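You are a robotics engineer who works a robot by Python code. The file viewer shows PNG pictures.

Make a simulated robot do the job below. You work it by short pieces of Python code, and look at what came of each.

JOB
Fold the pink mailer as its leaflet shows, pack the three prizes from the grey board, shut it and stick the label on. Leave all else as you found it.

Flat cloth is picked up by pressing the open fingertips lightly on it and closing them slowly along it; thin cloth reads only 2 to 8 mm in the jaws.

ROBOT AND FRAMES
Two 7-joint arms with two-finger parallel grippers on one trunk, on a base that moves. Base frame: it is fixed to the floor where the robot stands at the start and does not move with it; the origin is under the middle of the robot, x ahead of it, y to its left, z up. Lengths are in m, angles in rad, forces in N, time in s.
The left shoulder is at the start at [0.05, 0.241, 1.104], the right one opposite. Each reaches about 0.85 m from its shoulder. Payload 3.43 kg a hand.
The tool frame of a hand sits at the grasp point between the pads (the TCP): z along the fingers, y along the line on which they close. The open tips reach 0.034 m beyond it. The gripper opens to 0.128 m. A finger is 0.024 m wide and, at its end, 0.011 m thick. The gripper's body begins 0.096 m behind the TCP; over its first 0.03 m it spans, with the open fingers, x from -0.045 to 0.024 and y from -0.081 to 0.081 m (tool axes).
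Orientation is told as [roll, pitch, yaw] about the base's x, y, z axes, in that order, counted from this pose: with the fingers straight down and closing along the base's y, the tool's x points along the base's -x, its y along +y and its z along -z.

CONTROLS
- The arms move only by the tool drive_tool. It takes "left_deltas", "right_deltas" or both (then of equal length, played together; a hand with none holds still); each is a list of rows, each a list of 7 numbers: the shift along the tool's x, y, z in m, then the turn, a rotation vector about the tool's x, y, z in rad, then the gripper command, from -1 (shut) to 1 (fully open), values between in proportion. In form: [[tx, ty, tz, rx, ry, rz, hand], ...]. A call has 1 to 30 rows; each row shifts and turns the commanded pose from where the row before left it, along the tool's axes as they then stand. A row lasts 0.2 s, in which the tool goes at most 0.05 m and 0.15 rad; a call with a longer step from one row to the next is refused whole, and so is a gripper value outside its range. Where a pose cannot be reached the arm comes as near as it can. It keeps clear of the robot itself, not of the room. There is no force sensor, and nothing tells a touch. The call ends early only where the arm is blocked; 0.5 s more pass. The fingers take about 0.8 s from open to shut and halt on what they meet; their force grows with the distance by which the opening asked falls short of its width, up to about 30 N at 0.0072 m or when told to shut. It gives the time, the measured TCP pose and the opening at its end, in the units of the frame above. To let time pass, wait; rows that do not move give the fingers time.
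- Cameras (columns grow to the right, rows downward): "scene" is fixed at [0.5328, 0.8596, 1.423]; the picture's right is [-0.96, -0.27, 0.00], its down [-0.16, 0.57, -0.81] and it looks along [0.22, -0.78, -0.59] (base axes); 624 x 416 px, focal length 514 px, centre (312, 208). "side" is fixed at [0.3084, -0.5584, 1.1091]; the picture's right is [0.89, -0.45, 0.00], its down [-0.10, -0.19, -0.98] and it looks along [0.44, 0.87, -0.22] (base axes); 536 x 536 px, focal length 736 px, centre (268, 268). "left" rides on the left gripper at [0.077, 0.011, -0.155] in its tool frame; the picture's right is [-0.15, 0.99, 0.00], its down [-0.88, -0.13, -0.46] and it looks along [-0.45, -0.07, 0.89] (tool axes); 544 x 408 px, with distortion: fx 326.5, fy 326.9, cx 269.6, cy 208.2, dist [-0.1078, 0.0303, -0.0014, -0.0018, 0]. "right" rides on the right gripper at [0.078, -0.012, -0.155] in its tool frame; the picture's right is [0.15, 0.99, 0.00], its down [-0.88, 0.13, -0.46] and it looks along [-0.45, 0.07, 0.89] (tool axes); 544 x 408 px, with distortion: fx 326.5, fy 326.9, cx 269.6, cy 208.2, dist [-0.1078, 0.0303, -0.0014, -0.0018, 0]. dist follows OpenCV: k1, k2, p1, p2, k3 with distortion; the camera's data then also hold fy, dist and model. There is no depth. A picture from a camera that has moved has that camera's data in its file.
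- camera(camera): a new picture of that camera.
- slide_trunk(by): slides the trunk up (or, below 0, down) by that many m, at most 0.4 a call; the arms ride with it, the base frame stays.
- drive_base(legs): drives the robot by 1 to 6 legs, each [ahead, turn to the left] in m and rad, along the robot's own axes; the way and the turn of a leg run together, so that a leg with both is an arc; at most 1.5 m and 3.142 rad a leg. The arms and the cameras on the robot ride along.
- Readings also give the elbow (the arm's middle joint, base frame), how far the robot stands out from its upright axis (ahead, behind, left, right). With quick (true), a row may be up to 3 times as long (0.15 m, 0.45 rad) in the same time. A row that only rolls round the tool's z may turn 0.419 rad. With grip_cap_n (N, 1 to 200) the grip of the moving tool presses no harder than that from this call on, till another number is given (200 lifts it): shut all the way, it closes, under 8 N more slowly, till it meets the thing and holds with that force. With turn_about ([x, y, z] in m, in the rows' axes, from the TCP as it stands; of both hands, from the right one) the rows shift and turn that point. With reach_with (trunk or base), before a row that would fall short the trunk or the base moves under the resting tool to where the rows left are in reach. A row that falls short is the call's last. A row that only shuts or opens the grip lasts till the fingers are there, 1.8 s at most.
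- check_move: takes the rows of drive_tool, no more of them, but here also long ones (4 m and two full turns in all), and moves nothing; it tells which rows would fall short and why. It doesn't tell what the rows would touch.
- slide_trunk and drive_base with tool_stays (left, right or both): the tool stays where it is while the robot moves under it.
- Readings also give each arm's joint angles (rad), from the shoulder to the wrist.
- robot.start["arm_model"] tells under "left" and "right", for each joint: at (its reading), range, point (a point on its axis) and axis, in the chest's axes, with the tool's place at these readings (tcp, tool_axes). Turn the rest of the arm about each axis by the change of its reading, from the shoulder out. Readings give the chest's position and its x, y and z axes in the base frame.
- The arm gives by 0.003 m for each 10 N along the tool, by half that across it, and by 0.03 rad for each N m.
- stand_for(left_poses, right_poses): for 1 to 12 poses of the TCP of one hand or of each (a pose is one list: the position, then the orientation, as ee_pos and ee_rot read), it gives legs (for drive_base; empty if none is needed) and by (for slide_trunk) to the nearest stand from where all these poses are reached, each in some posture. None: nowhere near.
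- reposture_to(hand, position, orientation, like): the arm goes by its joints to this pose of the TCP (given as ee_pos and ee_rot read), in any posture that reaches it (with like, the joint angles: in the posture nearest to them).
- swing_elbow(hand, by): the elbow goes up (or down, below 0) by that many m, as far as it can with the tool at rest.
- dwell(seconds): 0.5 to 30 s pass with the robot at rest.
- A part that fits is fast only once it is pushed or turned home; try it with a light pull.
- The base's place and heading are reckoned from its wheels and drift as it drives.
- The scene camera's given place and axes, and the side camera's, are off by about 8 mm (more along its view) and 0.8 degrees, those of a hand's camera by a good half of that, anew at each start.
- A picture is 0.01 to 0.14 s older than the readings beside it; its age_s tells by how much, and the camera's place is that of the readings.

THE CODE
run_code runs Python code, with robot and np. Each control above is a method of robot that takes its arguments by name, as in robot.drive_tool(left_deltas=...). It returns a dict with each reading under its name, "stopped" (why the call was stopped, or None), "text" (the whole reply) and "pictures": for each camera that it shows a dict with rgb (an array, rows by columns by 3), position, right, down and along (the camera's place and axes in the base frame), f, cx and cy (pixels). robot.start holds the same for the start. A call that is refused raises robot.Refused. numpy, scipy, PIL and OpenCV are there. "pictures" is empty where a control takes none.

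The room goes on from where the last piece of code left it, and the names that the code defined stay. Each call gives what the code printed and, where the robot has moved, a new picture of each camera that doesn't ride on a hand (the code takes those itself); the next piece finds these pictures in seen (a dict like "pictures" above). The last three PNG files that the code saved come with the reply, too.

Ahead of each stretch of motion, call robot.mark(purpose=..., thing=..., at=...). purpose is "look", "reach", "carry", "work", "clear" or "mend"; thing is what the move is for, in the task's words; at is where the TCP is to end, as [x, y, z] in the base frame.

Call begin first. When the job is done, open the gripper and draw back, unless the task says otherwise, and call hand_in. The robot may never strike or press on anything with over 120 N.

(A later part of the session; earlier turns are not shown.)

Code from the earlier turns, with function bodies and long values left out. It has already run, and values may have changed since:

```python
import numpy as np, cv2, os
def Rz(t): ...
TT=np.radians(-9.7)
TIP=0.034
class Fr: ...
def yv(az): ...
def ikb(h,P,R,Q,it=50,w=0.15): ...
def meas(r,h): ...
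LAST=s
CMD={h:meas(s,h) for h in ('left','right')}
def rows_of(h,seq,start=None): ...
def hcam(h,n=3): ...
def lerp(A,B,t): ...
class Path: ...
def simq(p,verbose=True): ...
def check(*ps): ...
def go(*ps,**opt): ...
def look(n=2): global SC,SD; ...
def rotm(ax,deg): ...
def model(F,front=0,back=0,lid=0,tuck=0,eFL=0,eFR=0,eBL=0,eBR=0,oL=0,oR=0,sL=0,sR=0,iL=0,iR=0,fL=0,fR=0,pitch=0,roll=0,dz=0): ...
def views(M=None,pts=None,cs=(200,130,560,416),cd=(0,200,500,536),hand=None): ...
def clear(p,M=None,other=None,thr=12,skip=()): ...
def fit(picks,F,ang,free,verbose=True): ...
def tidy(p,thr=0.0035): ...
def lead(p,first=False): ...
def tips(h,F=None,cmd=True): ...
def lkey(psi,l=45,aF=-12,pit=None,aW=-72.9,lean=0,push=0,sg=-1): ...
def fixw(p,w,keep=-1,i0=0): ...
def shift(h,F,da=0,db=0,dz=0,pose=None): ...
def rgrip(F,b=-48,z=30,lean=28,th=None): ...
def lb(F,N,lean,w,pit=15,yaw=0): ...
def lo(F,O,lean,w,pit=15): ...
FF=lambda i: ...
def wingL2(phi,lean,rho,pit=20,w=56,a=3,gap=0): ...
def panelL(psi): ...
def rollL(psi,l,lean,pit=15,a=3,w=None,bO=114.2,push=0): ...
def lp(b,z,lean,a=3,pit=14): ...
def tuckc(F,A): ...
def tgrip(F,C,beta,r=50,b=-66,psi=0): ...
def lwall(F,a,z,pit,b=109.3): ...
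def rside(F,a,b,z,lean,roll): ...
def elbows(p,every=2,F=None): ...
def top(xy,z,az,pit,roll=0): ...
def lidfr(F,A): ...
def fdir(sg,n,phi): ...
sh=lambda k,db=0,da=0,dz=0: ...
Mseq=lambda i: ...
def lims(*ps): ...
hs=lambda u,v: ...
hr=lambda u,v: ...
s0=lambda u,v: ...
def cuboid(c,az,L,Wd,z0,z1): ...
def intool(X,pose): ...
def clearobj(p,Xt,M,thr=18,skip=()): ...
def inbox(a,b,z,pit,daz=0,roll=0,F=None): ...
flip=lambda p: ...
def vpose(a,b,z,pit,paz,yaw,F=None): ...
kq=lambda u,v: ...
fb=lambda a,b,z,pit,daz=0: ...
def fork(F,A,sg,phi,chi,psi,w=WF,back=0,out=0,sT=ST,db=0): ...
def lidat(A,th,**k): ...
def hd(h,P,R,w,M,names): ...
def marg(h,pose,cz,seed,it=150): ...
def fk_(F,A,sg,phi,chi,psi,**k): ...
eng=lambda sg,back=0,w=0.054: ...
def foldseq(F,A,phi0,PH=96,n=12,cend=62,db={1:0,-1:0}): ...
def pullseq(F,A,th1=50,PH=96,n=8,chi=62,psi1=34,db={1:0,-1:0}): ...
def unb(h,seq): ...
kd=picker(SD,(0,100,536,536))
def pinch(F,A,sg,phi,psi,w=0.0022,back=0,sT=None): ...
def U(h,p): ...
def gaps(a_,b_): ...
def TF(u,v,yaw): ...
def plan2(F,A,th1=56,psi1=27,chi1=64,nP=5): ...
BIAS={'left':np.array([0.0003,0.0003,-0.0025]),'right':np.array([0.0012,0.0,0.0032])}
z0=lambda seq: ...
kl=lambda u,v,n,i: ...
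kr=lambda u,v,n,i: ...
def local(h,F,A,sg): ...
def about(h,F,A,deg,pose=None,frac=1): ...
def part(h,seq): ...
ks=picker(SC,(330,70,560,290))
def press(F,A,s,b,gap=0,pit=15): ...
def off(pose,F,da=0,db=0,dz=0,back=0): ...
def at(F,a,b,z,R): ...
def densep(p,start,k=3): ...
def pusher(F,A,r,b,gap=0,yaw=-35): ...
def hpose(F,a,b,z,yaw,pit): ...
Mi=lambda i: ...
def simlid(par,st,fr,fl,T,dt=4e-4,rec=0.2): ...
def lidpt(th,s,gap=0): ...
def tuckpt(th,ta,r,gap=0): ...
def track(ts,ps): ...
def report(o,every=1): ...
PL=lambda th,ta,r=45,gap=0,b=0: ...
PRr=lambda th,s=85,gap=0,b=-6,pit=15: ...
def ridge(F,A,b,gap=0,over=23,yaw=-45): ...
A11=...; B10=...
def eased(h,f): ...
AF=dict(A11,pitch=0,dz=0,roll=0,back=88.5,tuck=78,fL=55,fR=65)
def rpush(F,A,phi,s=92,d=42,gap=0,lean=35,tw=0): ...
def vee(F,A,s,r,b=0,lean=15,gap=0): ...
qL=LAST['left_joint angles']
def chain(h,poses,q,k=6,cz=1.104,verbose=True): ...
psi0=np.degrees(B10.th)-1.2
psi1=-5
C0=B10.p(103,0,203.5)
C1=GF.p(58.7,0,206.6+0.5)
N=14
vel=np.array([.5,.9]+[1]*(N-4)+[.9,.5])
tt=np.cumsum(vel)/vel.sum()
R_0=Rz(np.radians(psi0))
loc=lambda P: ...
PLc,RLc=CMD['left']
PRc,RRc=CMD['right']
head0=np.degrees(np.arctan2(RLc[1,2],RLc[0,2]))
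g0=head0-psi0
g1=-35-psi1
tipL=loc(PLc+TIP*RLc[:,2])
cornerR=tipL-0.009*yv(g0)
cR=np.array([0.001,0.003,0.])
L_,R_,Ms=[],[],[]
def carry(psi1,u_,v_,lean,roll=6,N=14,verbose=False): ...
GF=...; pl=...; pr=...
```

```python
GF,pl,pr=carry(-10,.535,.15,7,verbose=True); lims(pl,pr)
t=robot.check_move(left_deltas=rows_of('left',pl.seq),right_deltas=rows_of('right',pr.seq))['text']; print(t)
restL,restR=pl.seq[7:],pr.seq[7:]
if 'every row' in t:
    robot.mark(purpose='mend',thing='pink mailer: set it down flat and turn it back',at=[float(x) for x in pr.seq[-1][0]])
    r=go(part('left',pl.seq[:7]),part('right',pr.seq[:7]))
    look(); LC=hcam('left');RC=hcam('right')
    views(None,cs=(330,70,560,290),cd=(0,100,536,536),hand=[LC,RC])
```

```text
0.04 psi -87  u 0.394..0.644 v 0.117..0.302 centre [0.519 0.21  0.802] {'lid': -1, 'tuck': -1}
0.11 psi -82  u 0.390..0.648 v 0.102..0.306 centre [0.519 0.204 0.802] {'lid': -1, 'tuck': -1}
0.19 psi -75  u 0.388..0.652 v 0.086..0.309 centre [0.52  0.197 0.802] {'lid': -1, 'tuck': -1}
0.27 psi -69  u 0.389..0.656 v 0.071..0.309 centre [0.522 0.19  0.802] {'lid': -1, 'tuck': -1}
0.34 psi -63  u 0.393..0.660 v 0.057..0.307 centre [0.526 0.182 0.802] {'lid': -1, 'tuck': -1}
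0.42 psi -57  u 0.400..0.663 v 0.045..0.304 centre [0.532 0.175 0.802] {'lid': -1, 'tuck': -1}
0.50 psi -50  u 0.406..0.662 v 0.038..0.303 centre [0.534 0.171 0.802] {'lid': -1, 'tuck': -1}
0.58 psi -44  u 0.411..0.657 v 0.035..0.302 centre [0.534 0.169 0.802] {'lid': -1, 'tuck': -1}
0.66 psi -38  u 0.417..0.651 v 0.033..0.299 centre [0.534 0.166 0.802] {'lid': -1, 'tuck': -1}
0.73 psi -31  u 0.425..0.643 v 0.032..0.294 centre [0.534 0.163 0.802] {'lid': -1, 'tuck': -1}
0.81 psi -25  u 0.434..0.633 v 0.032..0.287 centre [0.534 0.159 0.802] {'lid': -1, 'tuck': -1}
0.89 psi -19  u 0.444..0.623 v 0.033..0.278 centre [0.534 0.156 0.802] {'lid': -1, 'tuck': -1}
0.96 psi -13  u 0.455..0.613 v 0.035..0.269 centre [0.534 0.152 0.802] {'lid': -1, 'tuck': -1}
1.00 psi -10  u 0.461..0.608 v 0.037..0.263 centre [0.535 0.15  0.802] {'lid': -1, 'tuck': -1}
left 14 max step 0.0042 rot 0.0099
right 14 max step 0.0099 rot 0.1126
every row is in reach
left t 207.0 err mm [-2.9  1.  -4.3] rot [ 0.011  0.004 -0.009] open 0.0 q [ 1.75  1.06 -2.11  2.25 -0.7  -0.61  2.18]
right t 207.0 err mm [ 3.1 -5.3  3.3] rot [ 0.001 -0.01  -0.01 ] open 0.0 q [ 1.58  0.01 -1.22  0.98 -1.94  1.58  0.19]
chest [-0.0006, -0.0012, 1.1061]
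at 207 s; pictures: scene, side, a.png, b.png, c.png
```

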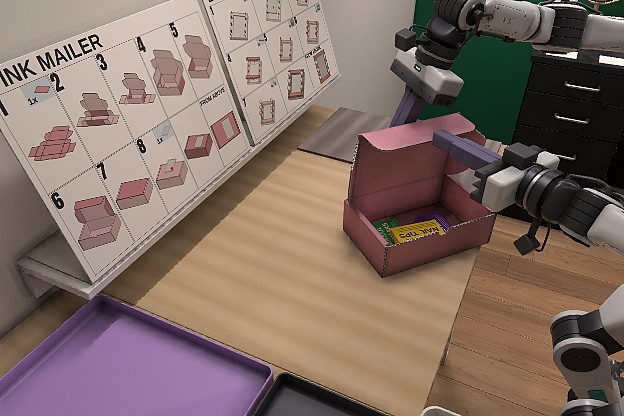

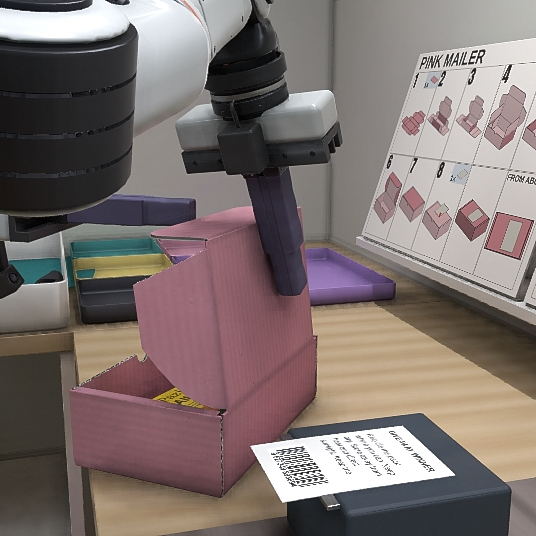

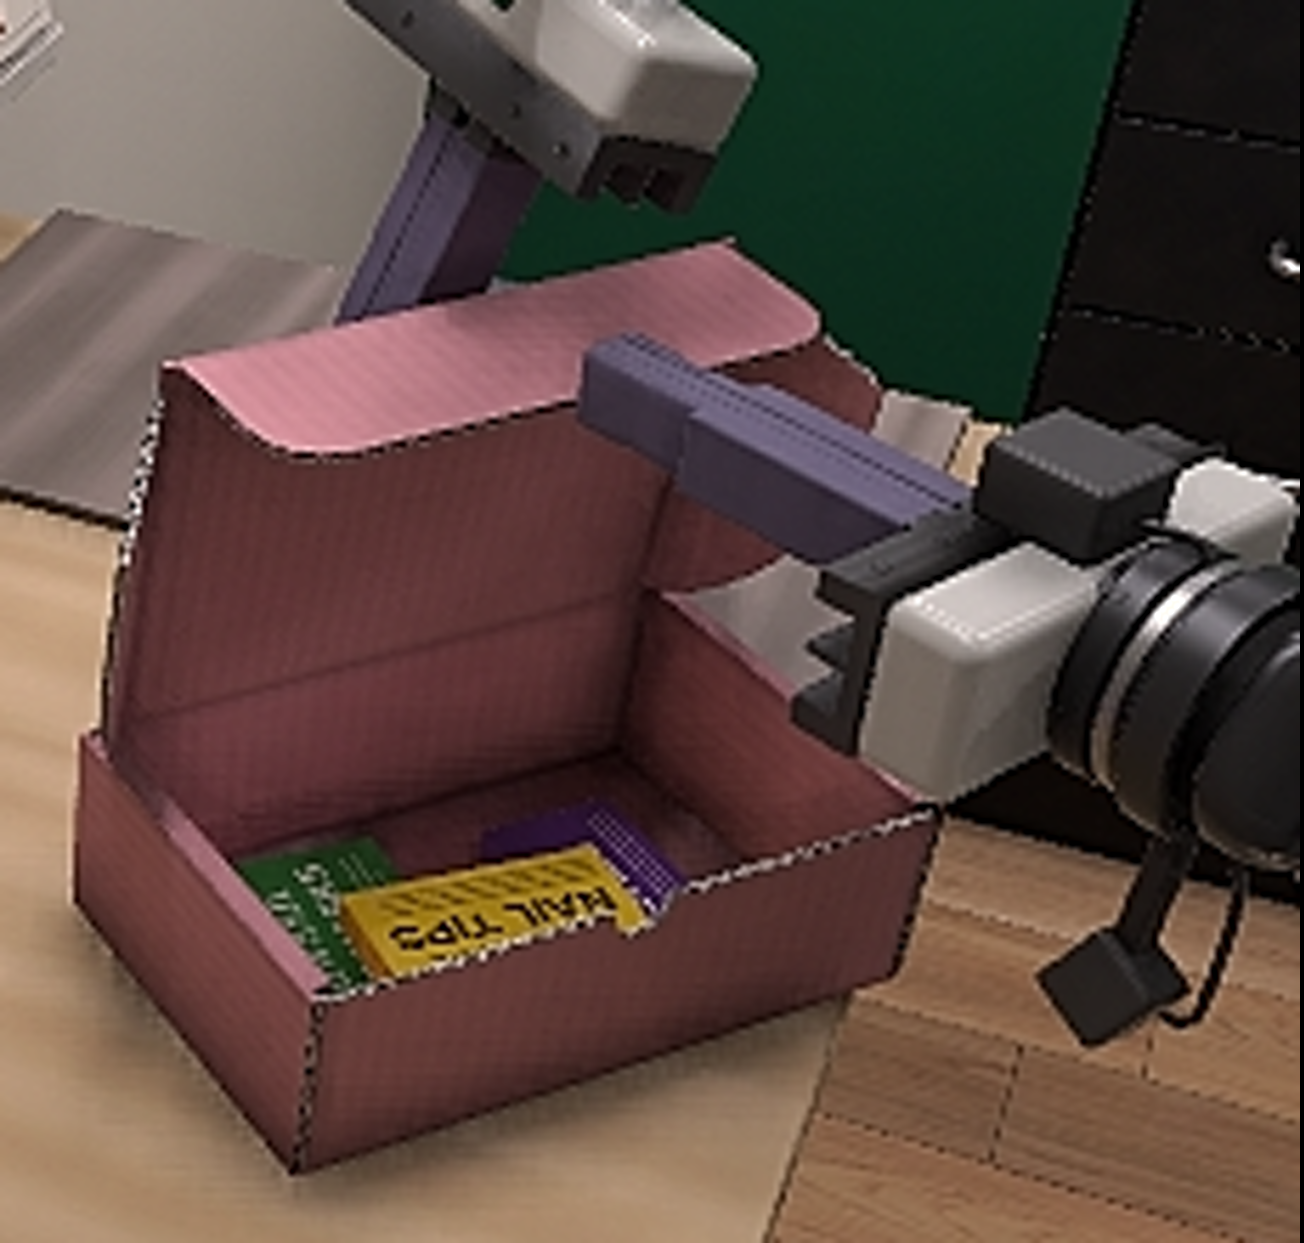

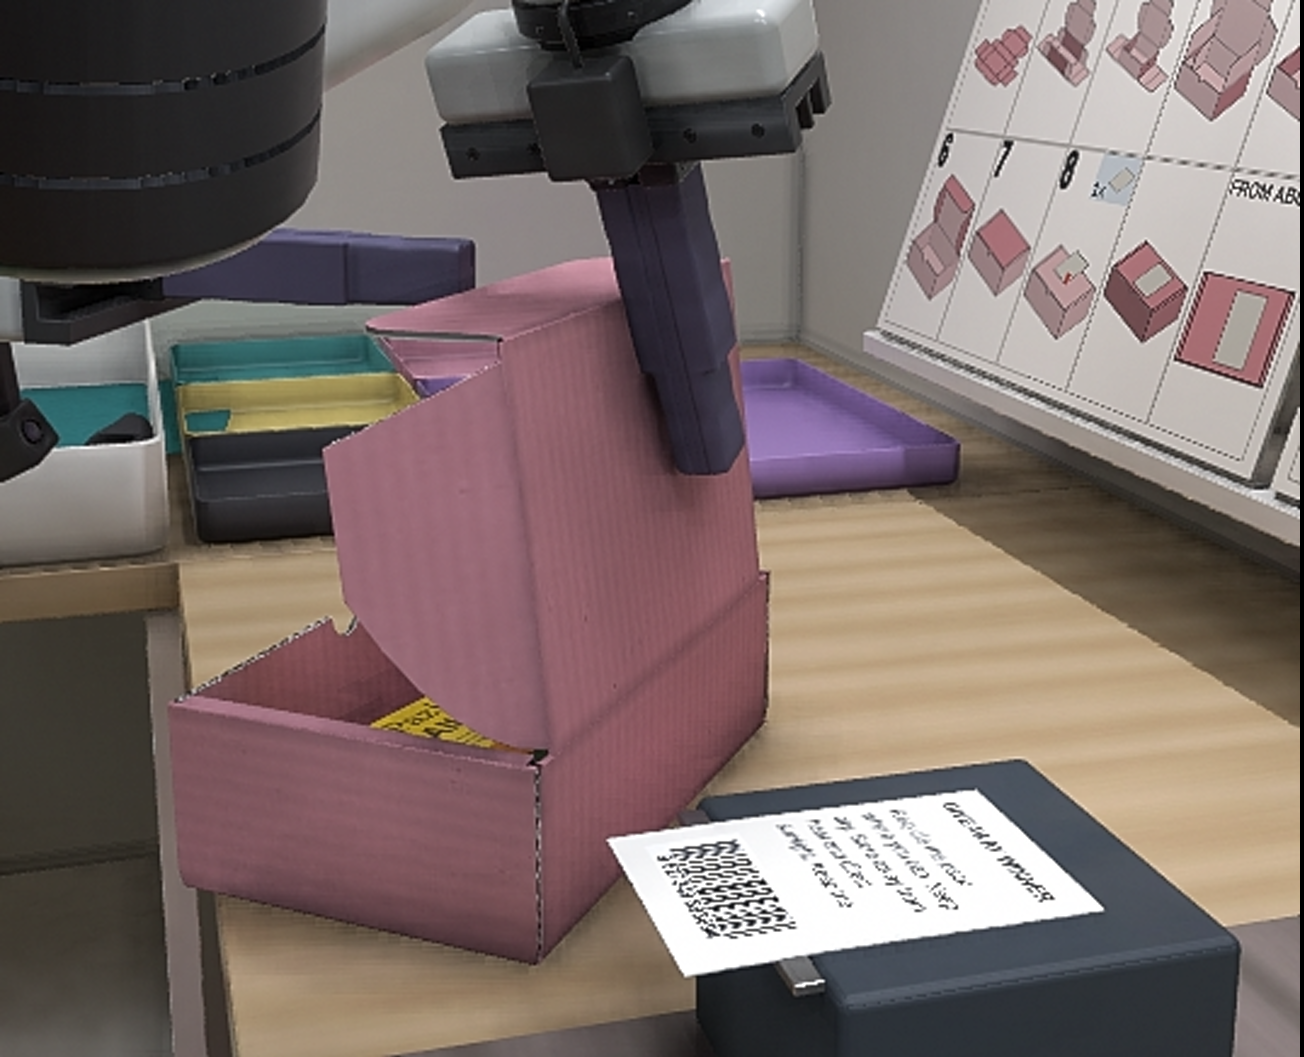

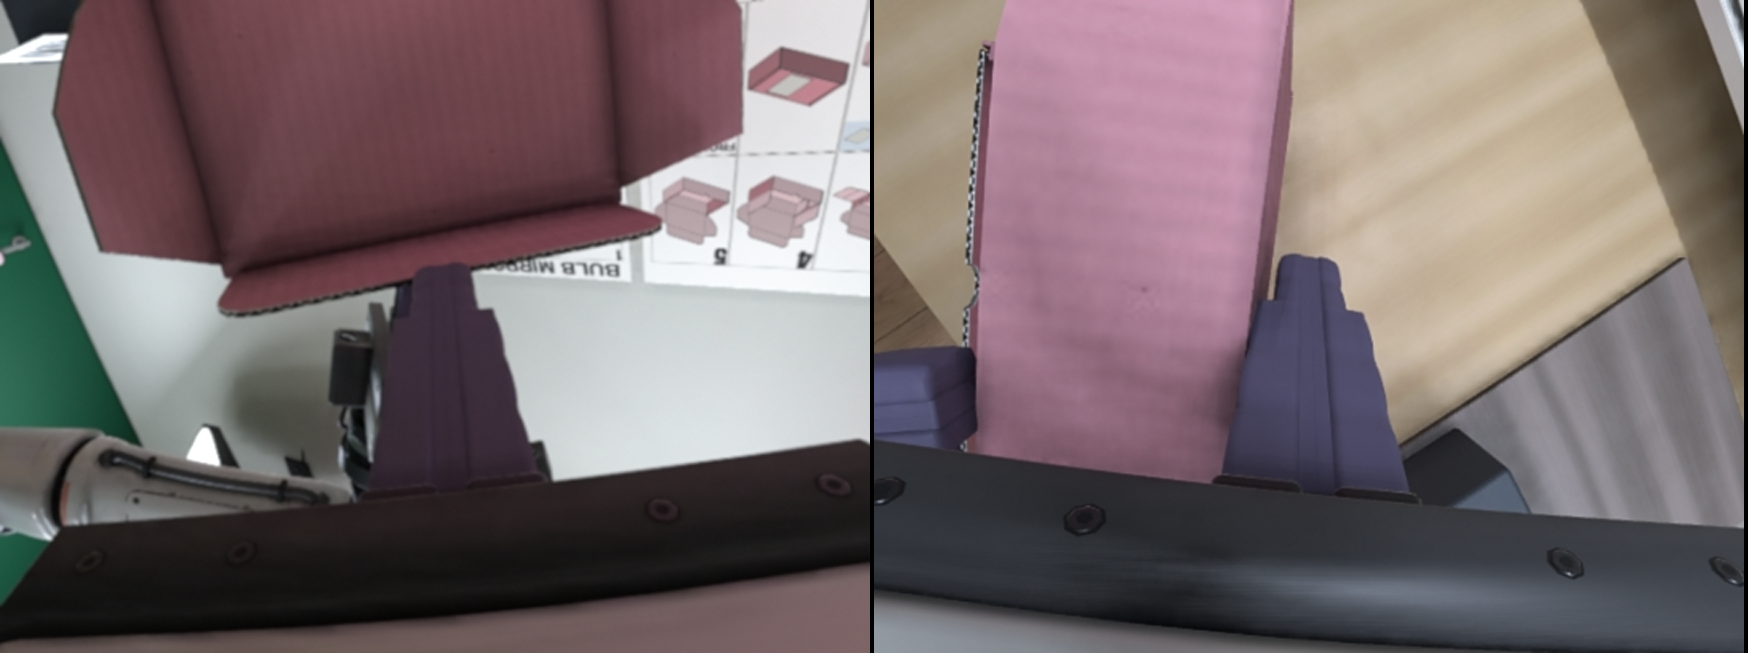

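```python
pl=part('left',restL); pr=part('right',restR); eL,eR=restL[-1],restR[-1]
pl.to(off(eL,GF,da=-6),n=1).to(off(eL,GF,da=-18,db=3),n=1).to(off(eL,GF,da=-30,db=22),n=1)
pr.to(off(eR,GF,da=5),n=1).to(off(eR,GF,da=11,db=-3),n=1).to(off(eR,GF,da=16,db=-20),n=1)
t=robot.check_move(left_deltas=rows_of('left',pl.seq),right_deltas=rows_of('right',pr.seq))['text']; print(t)
if 'every row' in t:
    r=go(pl,pr)
    look(); LC=hcam('left');RC=hcam('right')
    views(model(GF,**lidat(AF,82)),cs=(330,70,560,290),cd=(0,100,536,536),hand=[LC,RC])
```

```text
every row is in reach
left t 209.5 err mm [ 1.7 -0.  -2.1] rot [ 0.011 -0.005 -0.   ] open 0.0 q [ 1.79  1.06 -2.16  2.38 -0.58 -0.78  2.05]
right t 209.5 err mm [ 1.  -0.5  3.9] rot [ 0.001 -0.015 -0.003] open 0.0 q [ 1.61 -0.07 -1.13  0.61 -1.73  1.5  -0.78]
chest [-0.0001, 0.0009, 1.1013]
at 209 s; pictures: scene, side, a.png, b.png, c.png
```

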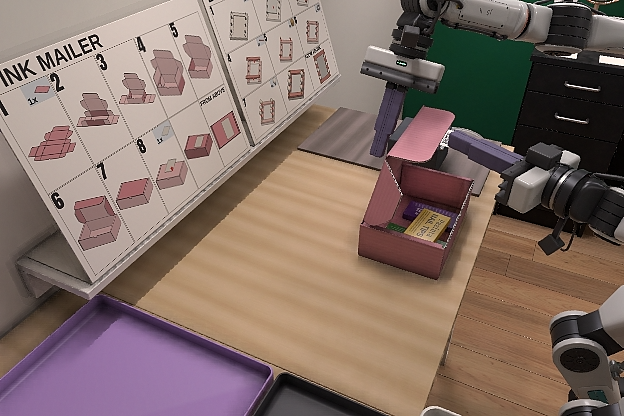

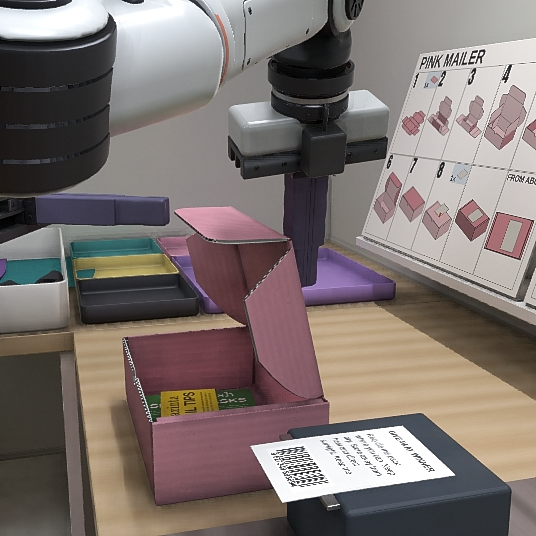

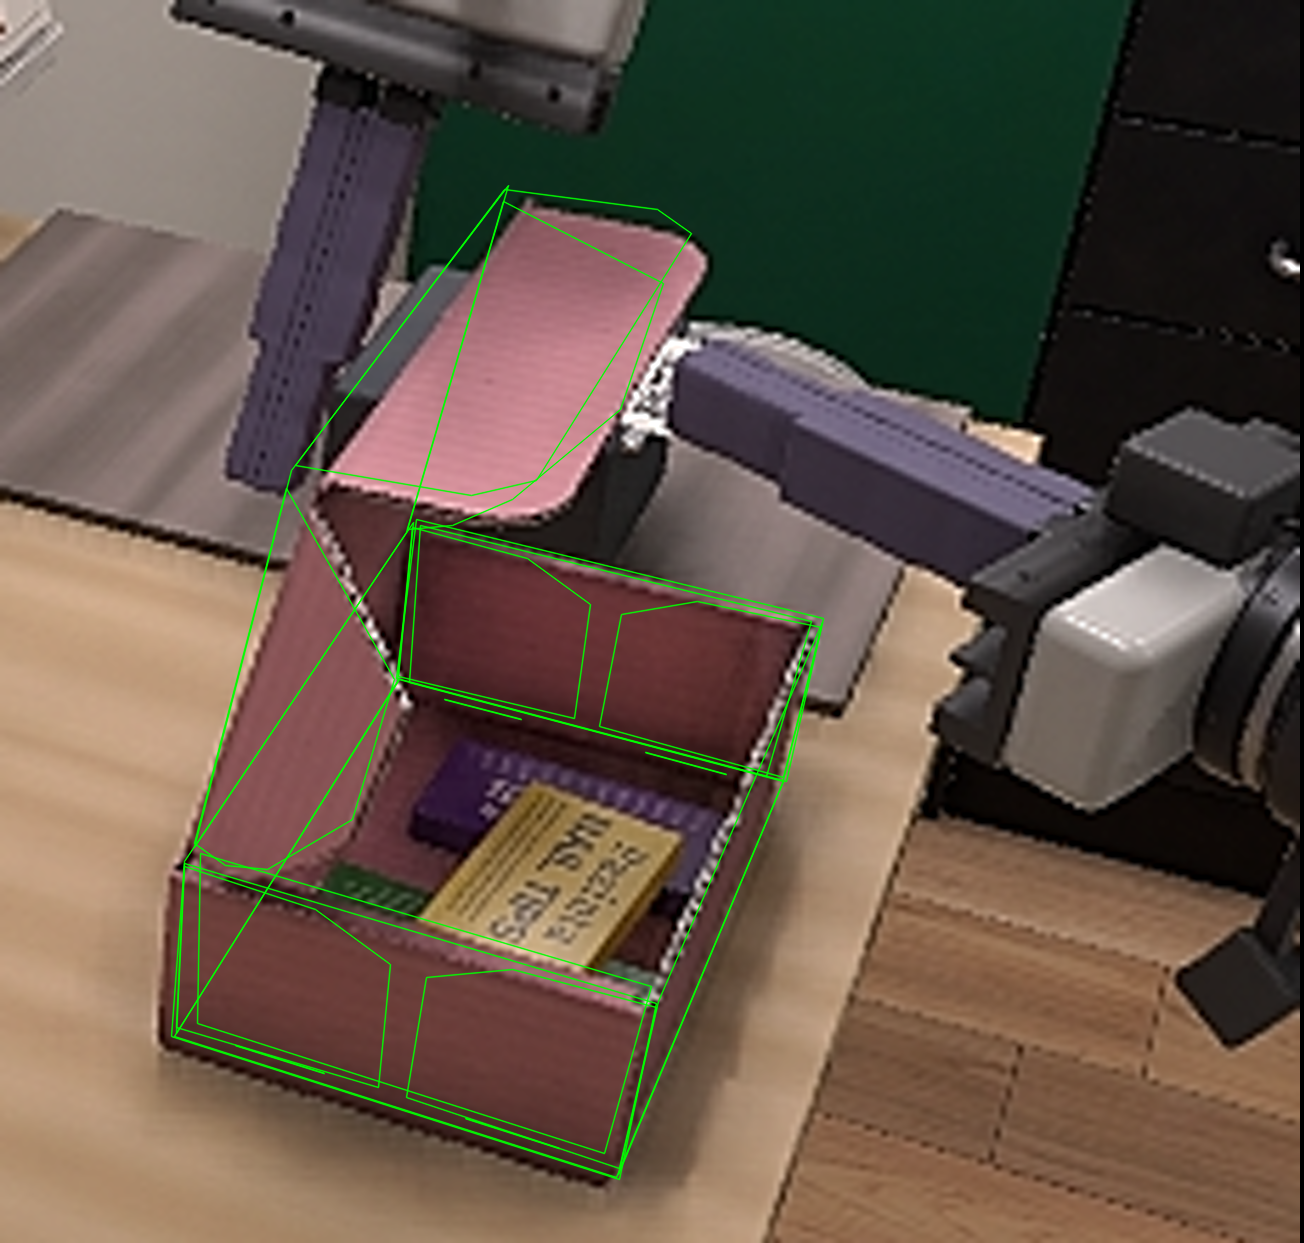

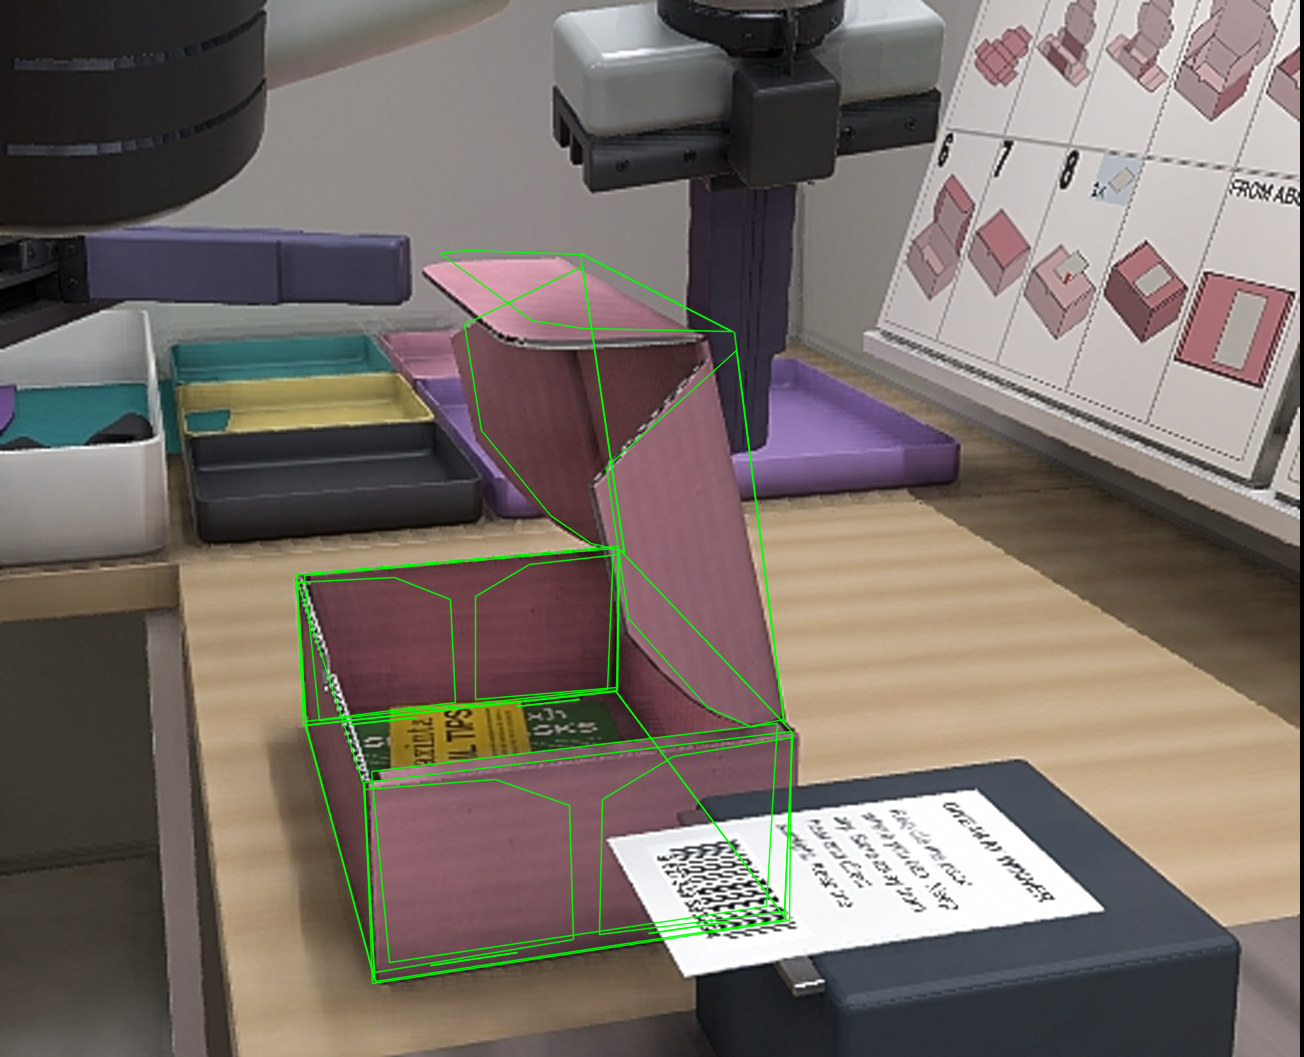

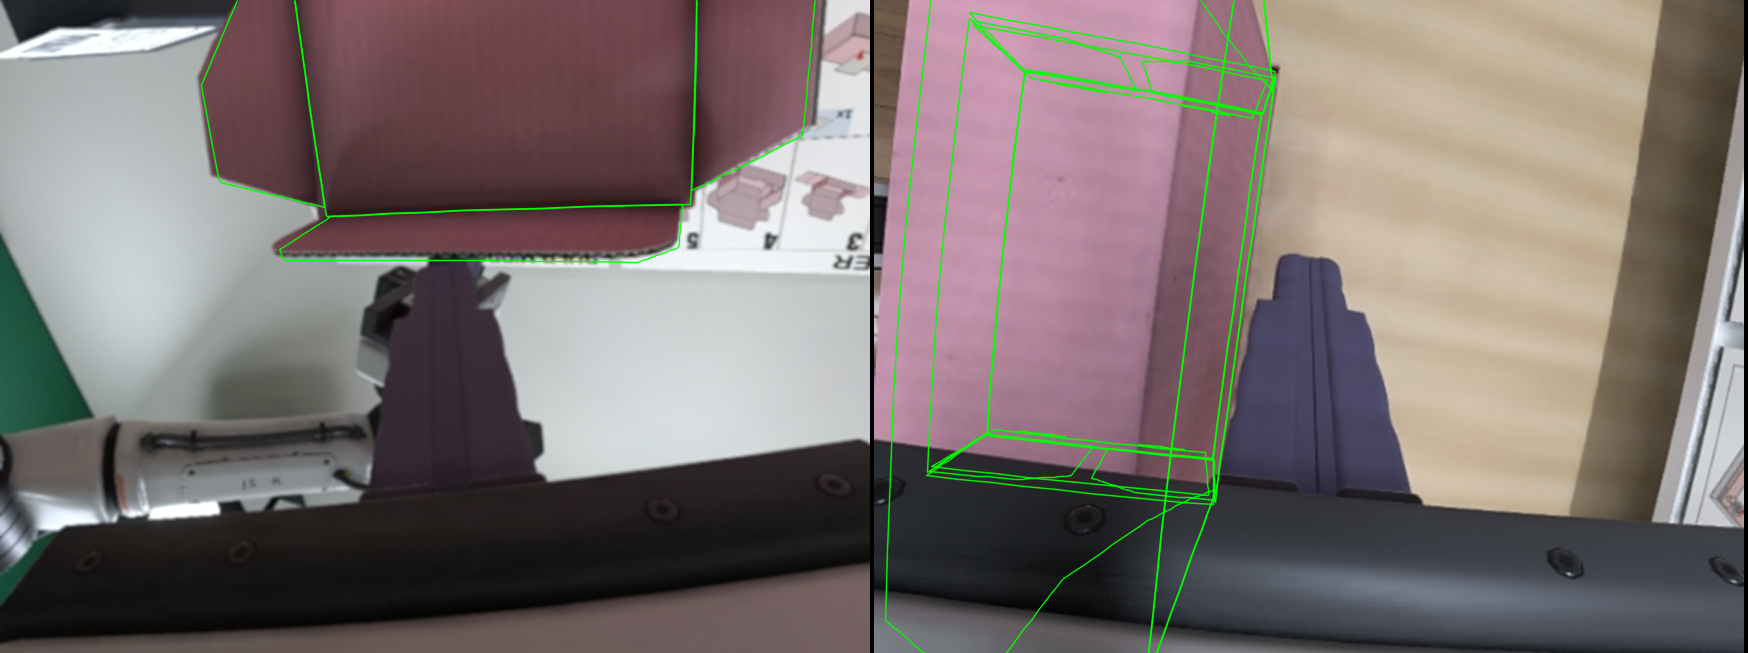

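```python
picks=[ks(160,1043,'oL',1),ks(607,1186,'oL',0),ks(652,1012,'oL',3),ks(170,877,'oL',2),ks(320,483,'lid',2),ks(530,204,'lid',3),ks(407,708,'fL',4),
 kd(378,980,'oR',0),kd(373,783,'oR',3),kd(797,735,'oR',2),kd(298,577,'oL',3),kd(706,338,'lid',3),kd(592,484,'fR',4),kd(626,632,'fR',3),kd(452,338,'fL',4),
 kr(1278,68,'oL',2),kl(213,177,'fR',4),kl(198,76,'fR',3),kl(814,124,'fL',4),kl(321,220,'lid',3),kl(696,206,'lid',2),kl(640,252,'tuck',3),kl(290,255,'tuck',4)]
B11,A12=fit(picks,GF,lidat(AF,77),['a','b','yaw','lid','tuck','fR','fL','back'])
print('theta',180-A12['back']-A12['lid'], B11.c@Rz(TT), np.degrees(B11.th))
M12=model(B11,**A12)
views(M12,cs=(330,70,560,290),cd=(0,100,536,536),hand=[LC,RC])
print(tips('left',B11,False),tips('right',B11,False))
for ph in (55,65,80,90): print(ph,[np.round(B11.inv(p)[1:]).tolist() for p in model(B11,**dict(A12,fL=ph))['fL'][1:4]])
```

```text
{'a': 2.1, 'b': 2.0, 'yaw': 0.2, 'lid': 13.0, 'tuck': 78.2, 'fR': 63.5, 'fL': 54.9, 'back': 88.9} res px [ 0.9  1.3  1.5  2.3  0.9  1.3  1.1  0.7  1.9  3.2  1.9  1.7  0.4  0.8  1.9  0.5  1.4  0.2  0.8  1.7  0.7  1.  10.9]
theta 78.05895322245472 [0.5371 0.152  0.8022] -9.783869748402886
(array([-38. ,   9.9, 214.8]), array([-33.8,  18.9, 214.9])) (array([ 84.2,   6.3, 143.6]), array([ 94.1,   6.5, 144.7]))
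55 [[111.0, 71.0], [122.0, 81.0], [137.0, 118.0]]
65 [[109.0, 70.0], [117.0, 81.0], [128.0, 117.0]]
80 [[105.0, 70.0], [108.0, 80.0], [113.0, 116.0]]
90 [[103.0, 70.0], [103.0, 80.0], [103.0, 116.0]]
at 209 s; pictures: a.png, b.png, c.png
```

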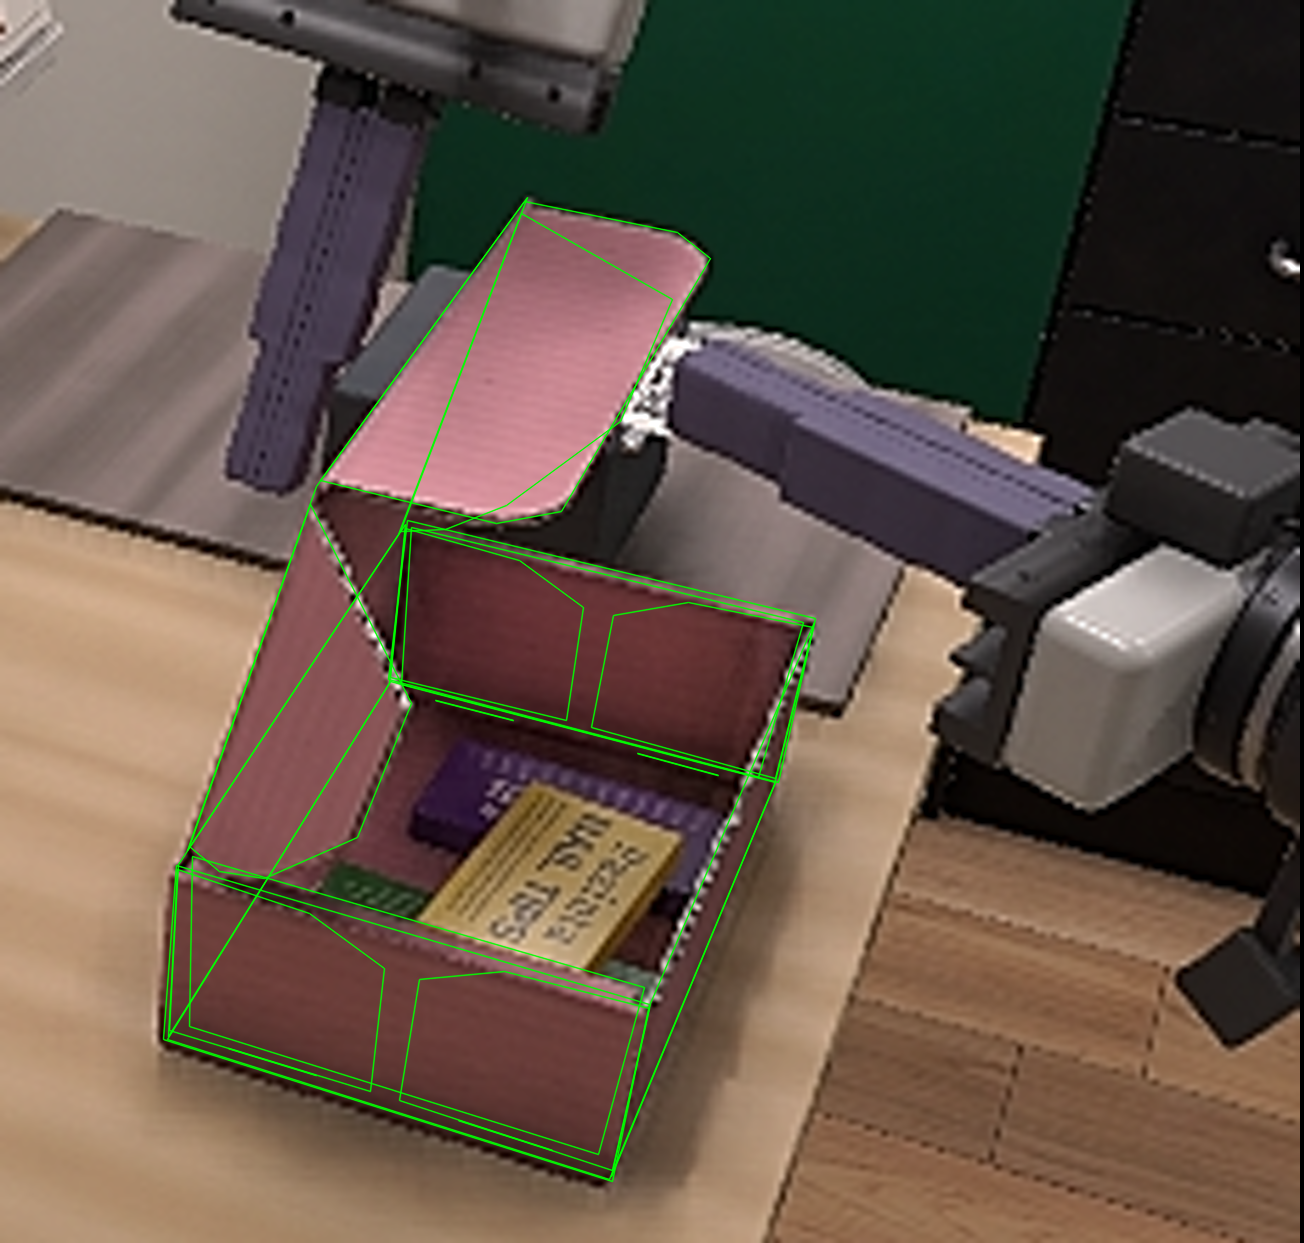

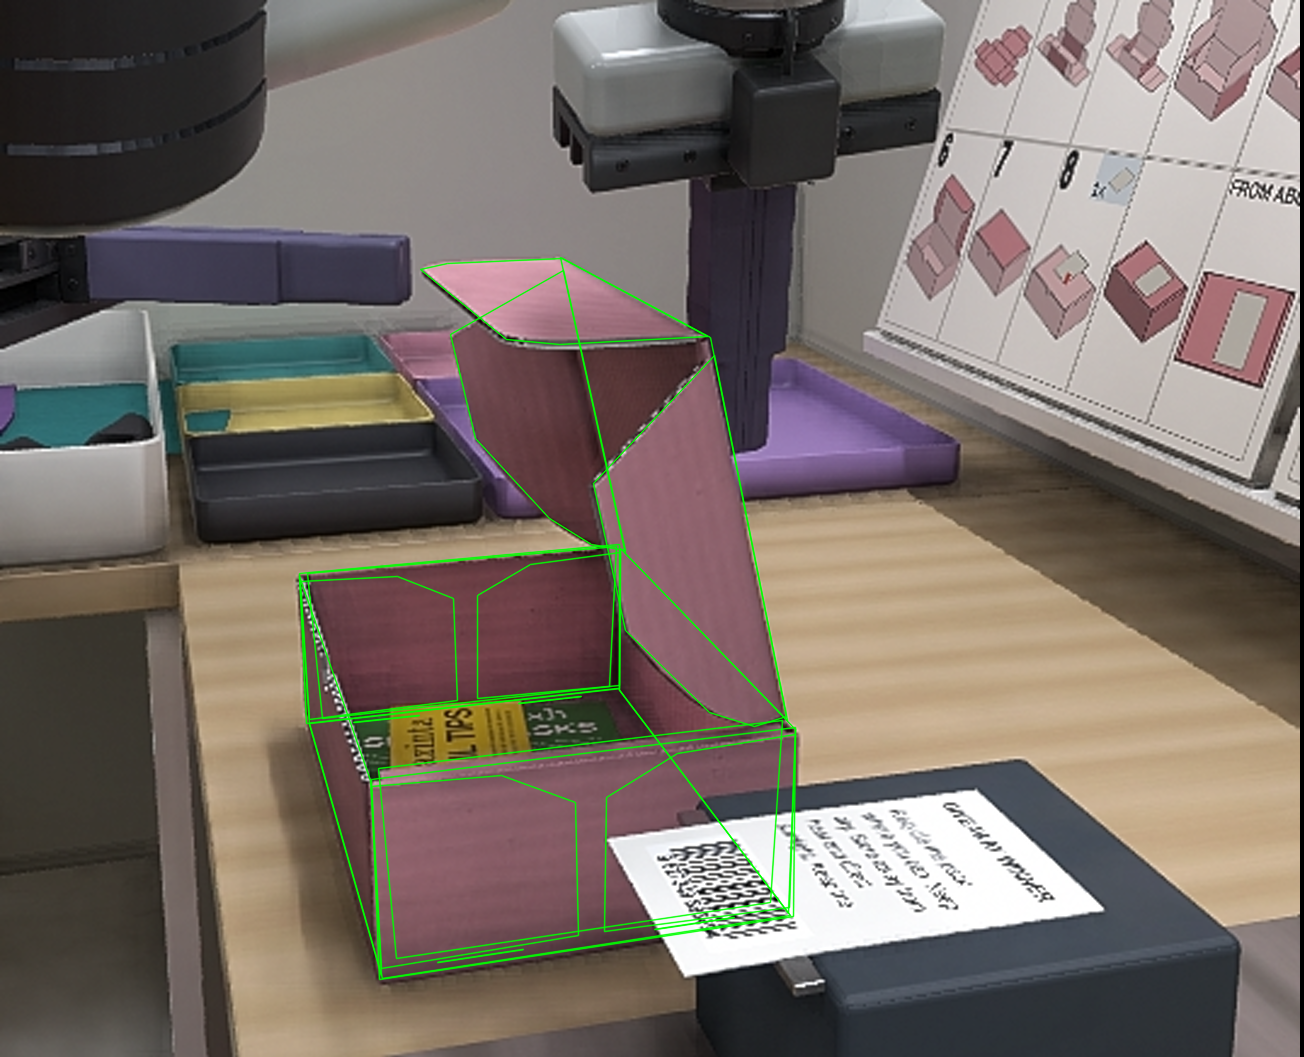

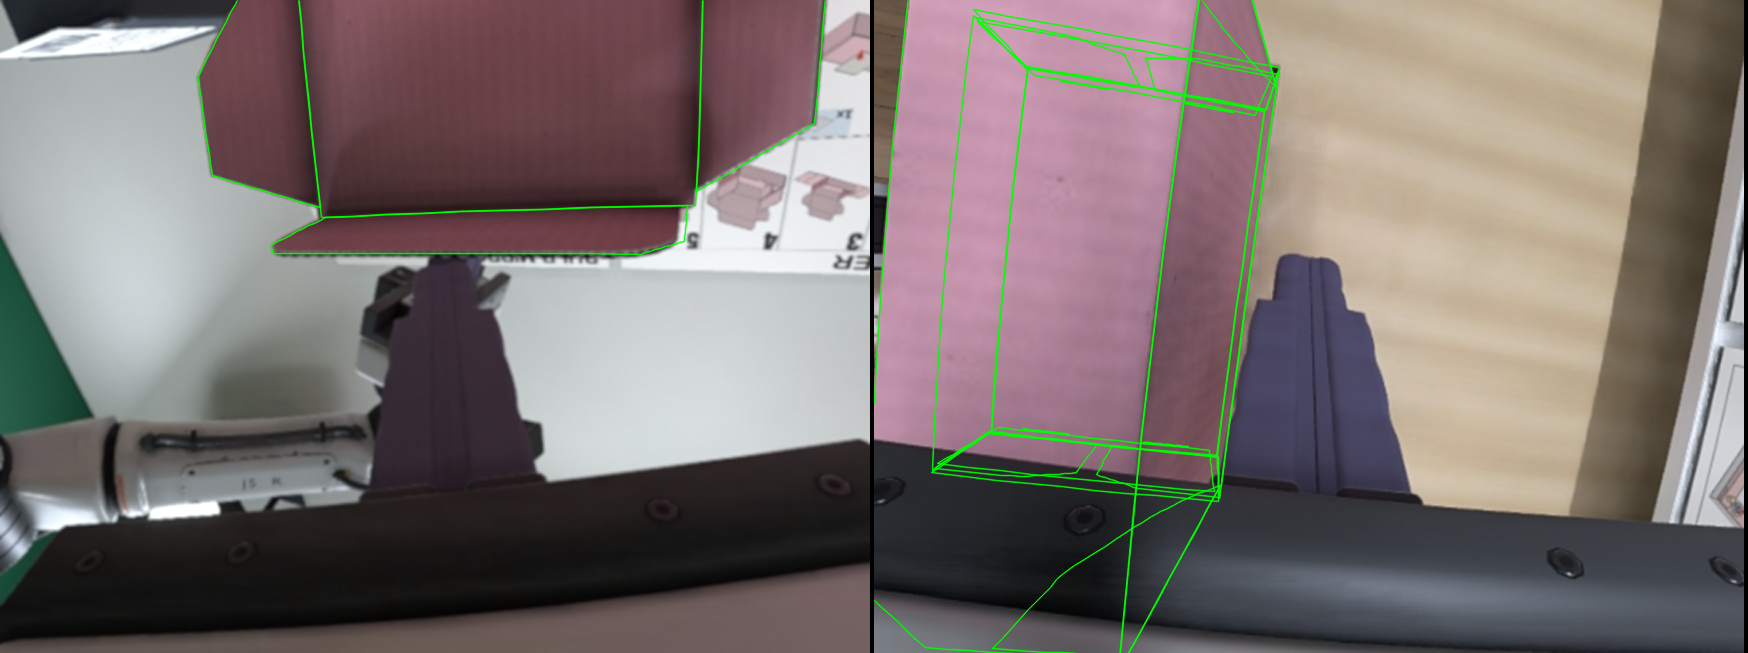

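```python
F=B11; A12['tuck']=77.5; BIAS['left']=np.array([0.001,0.,-0.0025]); BIAS['right']=np.array([0.001,-0.001,0.0035])
def rflap(F,A,phi,gap=0,s=92,d=42): return rpush(F,A,phi,s,d,gap,35,(90-phi)*0.9)[0]
gL=lambda back,w=0.03:U('left',pinch(F,A12,1,55,48,back=back))
for bk in (0,50,80): P,R=gL(bk); print(bk,np.round(F.inv(P+TIP*R[:,2])))
cur=CMD['left']; Rm=lambda t:lerp(cur,gL(80),t)[1]
pl=Path('left').thru([at(F,-50,70,214,Rm(0.35)),at(F,-50,135,200,Rm(0.8)),gL(80),gL(45)],ws=[0.012,0.032,0.032,0.032],step=0.03,rot=0.085)
pl.to(gL(20),n=1).to(gL(0),n=1); tidy(pl)
gR=U('right',rflap(F,A12,63.5,4)); cur=CMD['right']; Rm=lambda t:lerp(cur,gR,t)[1]
print(np.round(F.inv(gR[0]+TIP*gR[1][:,2])))
pr=Path('right').thru([at(F,96,-70,142,Rm(0.35)),at(F,88,-140,142,Rm(0.75)),U('right',rflap(F,A12,63.5,24)),gR],n=len(pl))
clear(pl,M12,pr,thr=16); clear(pr,M12,pl,thr=16); lims(pl,pr); check(pl,pr); elbows(pl,1,F); elbows(pr,3,F)
```

```text
0 [ 29. 122. 136.]
50 [ -8. 143. 162.]
80 [-30. 156. 178.]
[  22. -134.  140.]
   left ('f+', 'fL') [(7, 15), (8, 14), (9, 14)]
   left ('f-', 'fL') [(7, 15), (8, 15), (9, 15)]
   right ('f+', 'fR') [(9, 2)]
   right ('f-', 'fR') [(9, 2)]
left 10 max step 0.0292 rot 0.0831
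right 10 max step 0.0219 rot 0.0646
left 10 rows; model: worst margin 0.11 err 0.0000 end q [ 1.83  1.11 -1.95  1.9   1.48 -0.38  0.03]
right 10 rows; model: worst margin 0.35 err 0.0000 end q [ 1.51  0.47 -1.22  1.07 -1.2   1.61 -1.17]
every row is in reach
0 [-43.  37. 216.] w 5 [ 1.84  1.18 -2.12  2.4  -0.42 -0.6   1.92] elbow [0.18 0.52 1.13] cam 1.09 e 0.000
1 [-47.  60. 214.] w 10 [ 1.94  1.28 -2.14  2.39 -0.18 -0.44  1.7 ] elbow [0.15 0.53 1.13] cam 1.10 e 0.000
2 [-49.  81. 211.] w 16 [ 2.11  1.34 -2.25  2.35  0.18 -0.31  1.37] elbow [0.13 0.54 1.13] cam 1.11 e 0.000
3 [-50. 102. 207.] w 22 [ 2.37  1.35 -2.46  2.3   0.67 -0.24  0.92] elbow [0.12 0.54 1.15] cam 1.12 e 0.000
4 [-49. 123. 202.] w 28 [ 2.34  1.38 -2.37  2.24  1.29 -0.31  0.29] elbow [0.11 0.54 1.14] cam 1.12 e 0.000
5 [-43. 141. 193.] w 32 [ 2.27  1.38 -2.26  2.16  1.58 -0.41 -0.01] elbow [0.12 0.54 1.14] cam 1.12 e 0.000
6 [-26. 152. 176.] w 32 [ 2.13  1.31 -2.15  2.05  1.68 -0.46 -0.14] elbow [0.14 0.54 1.14] cam 1.11 e 0.000
7 [ -4. 141. 160.] w 32 [ 2.01  1.23 -2.07  1.99  1.61 -0.42 -0.08] elbow [0.16 0.53 1.14] cam 1.10 e 0.000
8 [ 14. 131. 147.] w 32 [ 1.91  1.16 -2.01  1.94  1.54 -0.39 -0.01] elbow [0.18 0.52 1.14] cam 1.09 e 0.000
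9 [ 29. 122. 136.] w 32 [ 1.83  1.11 -1.95  1.9   1.48 -0.38  0.03] elbow [0.2  0.51 1.13] cam 1.08 e 0.000
0 [ 90. -14. 141.] w 0 [ 1.6  -0.01 -1.14  0.64 -1.67  1.52 -0.84] elbow [ 0.36 -0.22  1.12] cam 0.34 e 0.000
3 [ 94. -77. 142.] w 0 [ 1.58  0.17 -1.16  0.7  -1.51  1.57 -1.04] elbow [ 0.36 -0.27  1.11] cam 0.29 e 0.000
6 [  78. -138.  142.] w 0 [ 1.56  0.33 -1.17  0.76 -1.34  1.66 -1.25] elbow [ 0.35 -0.32  1.1 ] cam 0.24 e 0.000
9 [  22. -134.  140.] w 0 [ 1.51  0.47 -1.22  1.07 -1.2   1.61 -1.17] elbow [ 0.33 -0.36  1.09] cam 0.20 e 0.000
at 209 s; pictures: scene, side
```

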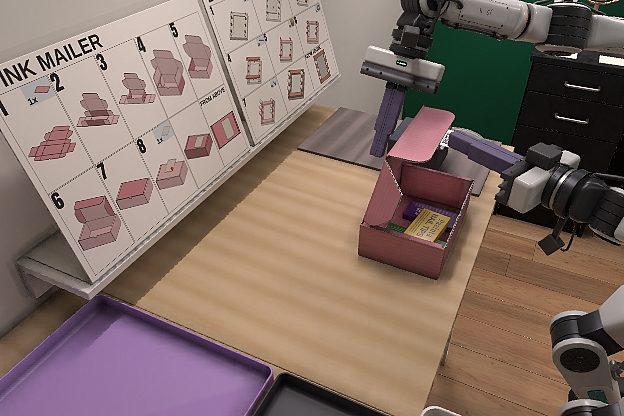

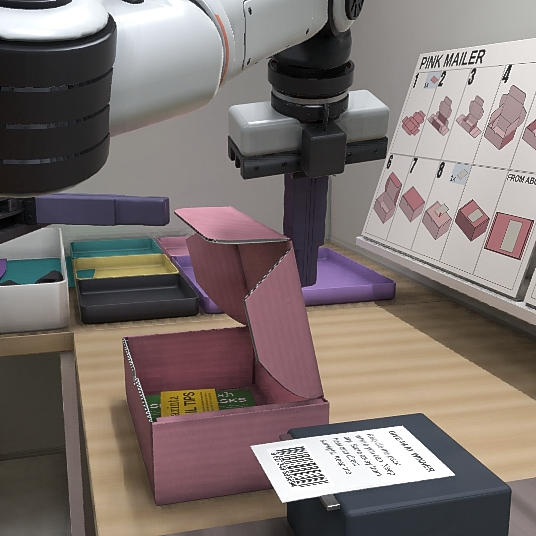

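```python
def rflap(F,A,phi,gap=0,s=92,d=42): return rpush(F,A,phi,s,d,gap,27,(90-phi)*0.8)[0]
cur=CMD['left']; Rm=lambda t,y:Rz(np.radians(y))@lerp(cur,gL(80),t)[1]
pl=Path('left').thru([at(F,-50,70,214,Rm(0.5,12)),at(F,-50,135,200,Rm(0.95,11)),gL(80),gL(45)],ws=[0.012,0.032,0.032,0.032],step=0.03,rot=0.085)
pl.to(gL(20),n=1).to(gL(0),n=1); tidy(pl)
gR=U('right',rflap(F,A12,63.5,5)); cur=CMD['right']; Rm=lambda t:lerp(cur,gR,t)[1]
pr=Path('right').thru([at(F,96,-70,142,Rm(0.35)),at(F,88,-142,142,Rm(0.75)),U('right',rflap(F,A12,63.5,24)),gR],n=len(pl))
clear(pl,M12,pr,thr=16); clear(pr,M12,pl,thr=16); lims(pl,pr); elbows(pl,1,F); elbows(pr,3,F)
t=robot.check_move(left_deltas=rows_of('left',pl.seq),right_deltas=rows_of('right',pr.seq))['text']; print(t)
```

```text
left ('f+', 'fL') [(9, 15), (10, 14), (11, 14)]
   left ('f-', 'fL') [(9, 15), (10, 15), (11, 15)]
   right ('f+', 'fR') [(11, 3)]
   right ('f-', 'fR') [(11, 3)]
left 12 max step 0.0288 rot 0.0820
right 12 max step 0.0181 rot 0.0414
0 [-41.  28. 216.] w 0 [ 1.82  1.11 -2.11  2.43 -0.37 -0.75  1.9 ] elbow [0.2  0.51 1.13] cam 1.08 e 0.000
1 [-44.  43. 215.] w 6 [ 1.86  1.15 -2.08  2.46 -0.16 -0.75  1.73] elbow [0.19 0.52 1.13] cam 1.08 e 0.000
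2 [-47.  59. 214.] w 10 [ 1.91  1.19 -2.05  2.47  0.06 -0.73  1.57] elbow [0.18 0.52 1.14] cam 1.09 e 0.000
3 [-49.  76. 212.] w 14 [ 1.97  1.24 -2.03  2.46  0.3  -0.71  1.38] elbow [0.16 0.53 1.14] cam 1.10 e 0.000
4 [-50.  96. 208.] w 20 [ 2.02  1.29 -2.02  2.43  0.56 -0.67  1.14] elbow [0.15 0.53 1.14] cam 1.11 e 0.000
5 [-50. 116. 204.] w 26 [ 2.06  1.33 -2.01  2.36  0.85 -0.64  0.85] elbow [0.13 0.54 1.14] cam 1.11 e 0.000
6 [-46. 134. 197.] w 32 [ 2.06  1.36 -1.98  2.28  1.13 -0.61  0.53] elbow [0.13 0.54 1.13] cam 1.11 e 0.000
7 [-39. 146. 188.] w 32 [ 2.01  1.36 -1.95  2.17  1.38 -0.57  0.21] elbow [0.13 0.54 1.13] cam 1.12 e 0.000
8 [-26. 152. 176.] w 32 [ 1.93  1.33 -1.91  2.06  1.61 -0.53 -0.09] elbow [0.14 0.54 1.13] cam 1.11 e 0.000
9 [ -4. 141. 160.] w 32 [ 1.84  1.25 -1.87  1.99  1.57 -0.48 -0.07] elbow [0.16 0.53 1.13] cam 1.10 e 0.000
10 [ 14. 131. 147.] w 32 [ 1.77  1.18 -1.84  1.94  1.51 -0.45 -0.02] elbow [0.18 0.52 1.12] cam 1.09 e 0.000
11 [ 29. 122. 136.] w 32 [ 1.71  1.13 -1.81  1.9   1.46 -0.44  0.02] elbow [0.2  0.51 1.12] cam 1.08 e 0.000
0 [ 90. -11. 141.] w 0 [ 1.6  -0.02 -1.15  0.63 -1.68  1.52 -0.83] elbow [ 0.36 -0.21  1.12] cam 0.35 e 0.000
3 [ 94. -64. 142.] w 0 [ 1.6   0.12 -1.2   0.7  -1.55  1.56 -0.96] elbow [ 0.36 -0.26  1.12] cam 0.30 e 0.000
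6 [  90. -117.  142.] w 0 [ 1.61  0.25 -1.24  0.75 -1.42  1.61 -1.11] elbow [ 0.35 -0.3   1.12] cam 0.26 e 0.000
9 [  51. -149.  143.] w 0 [ 1.59  0.42 -1.28  0.99 -1.3   1.63 -1.12] elbow [ 0.34 -0.35  1.11] cam 0.21 e 0.000
11 [  22. -136.  142.] w 0 [ 1.6   0.46 -1.33  1.13 -1.24  1.59 -1.05] elbow [ 0.34 -0.36  1.11] cam 0.20 e 0.000
every row is in reach
at 209 s; pictures: scene, side
```

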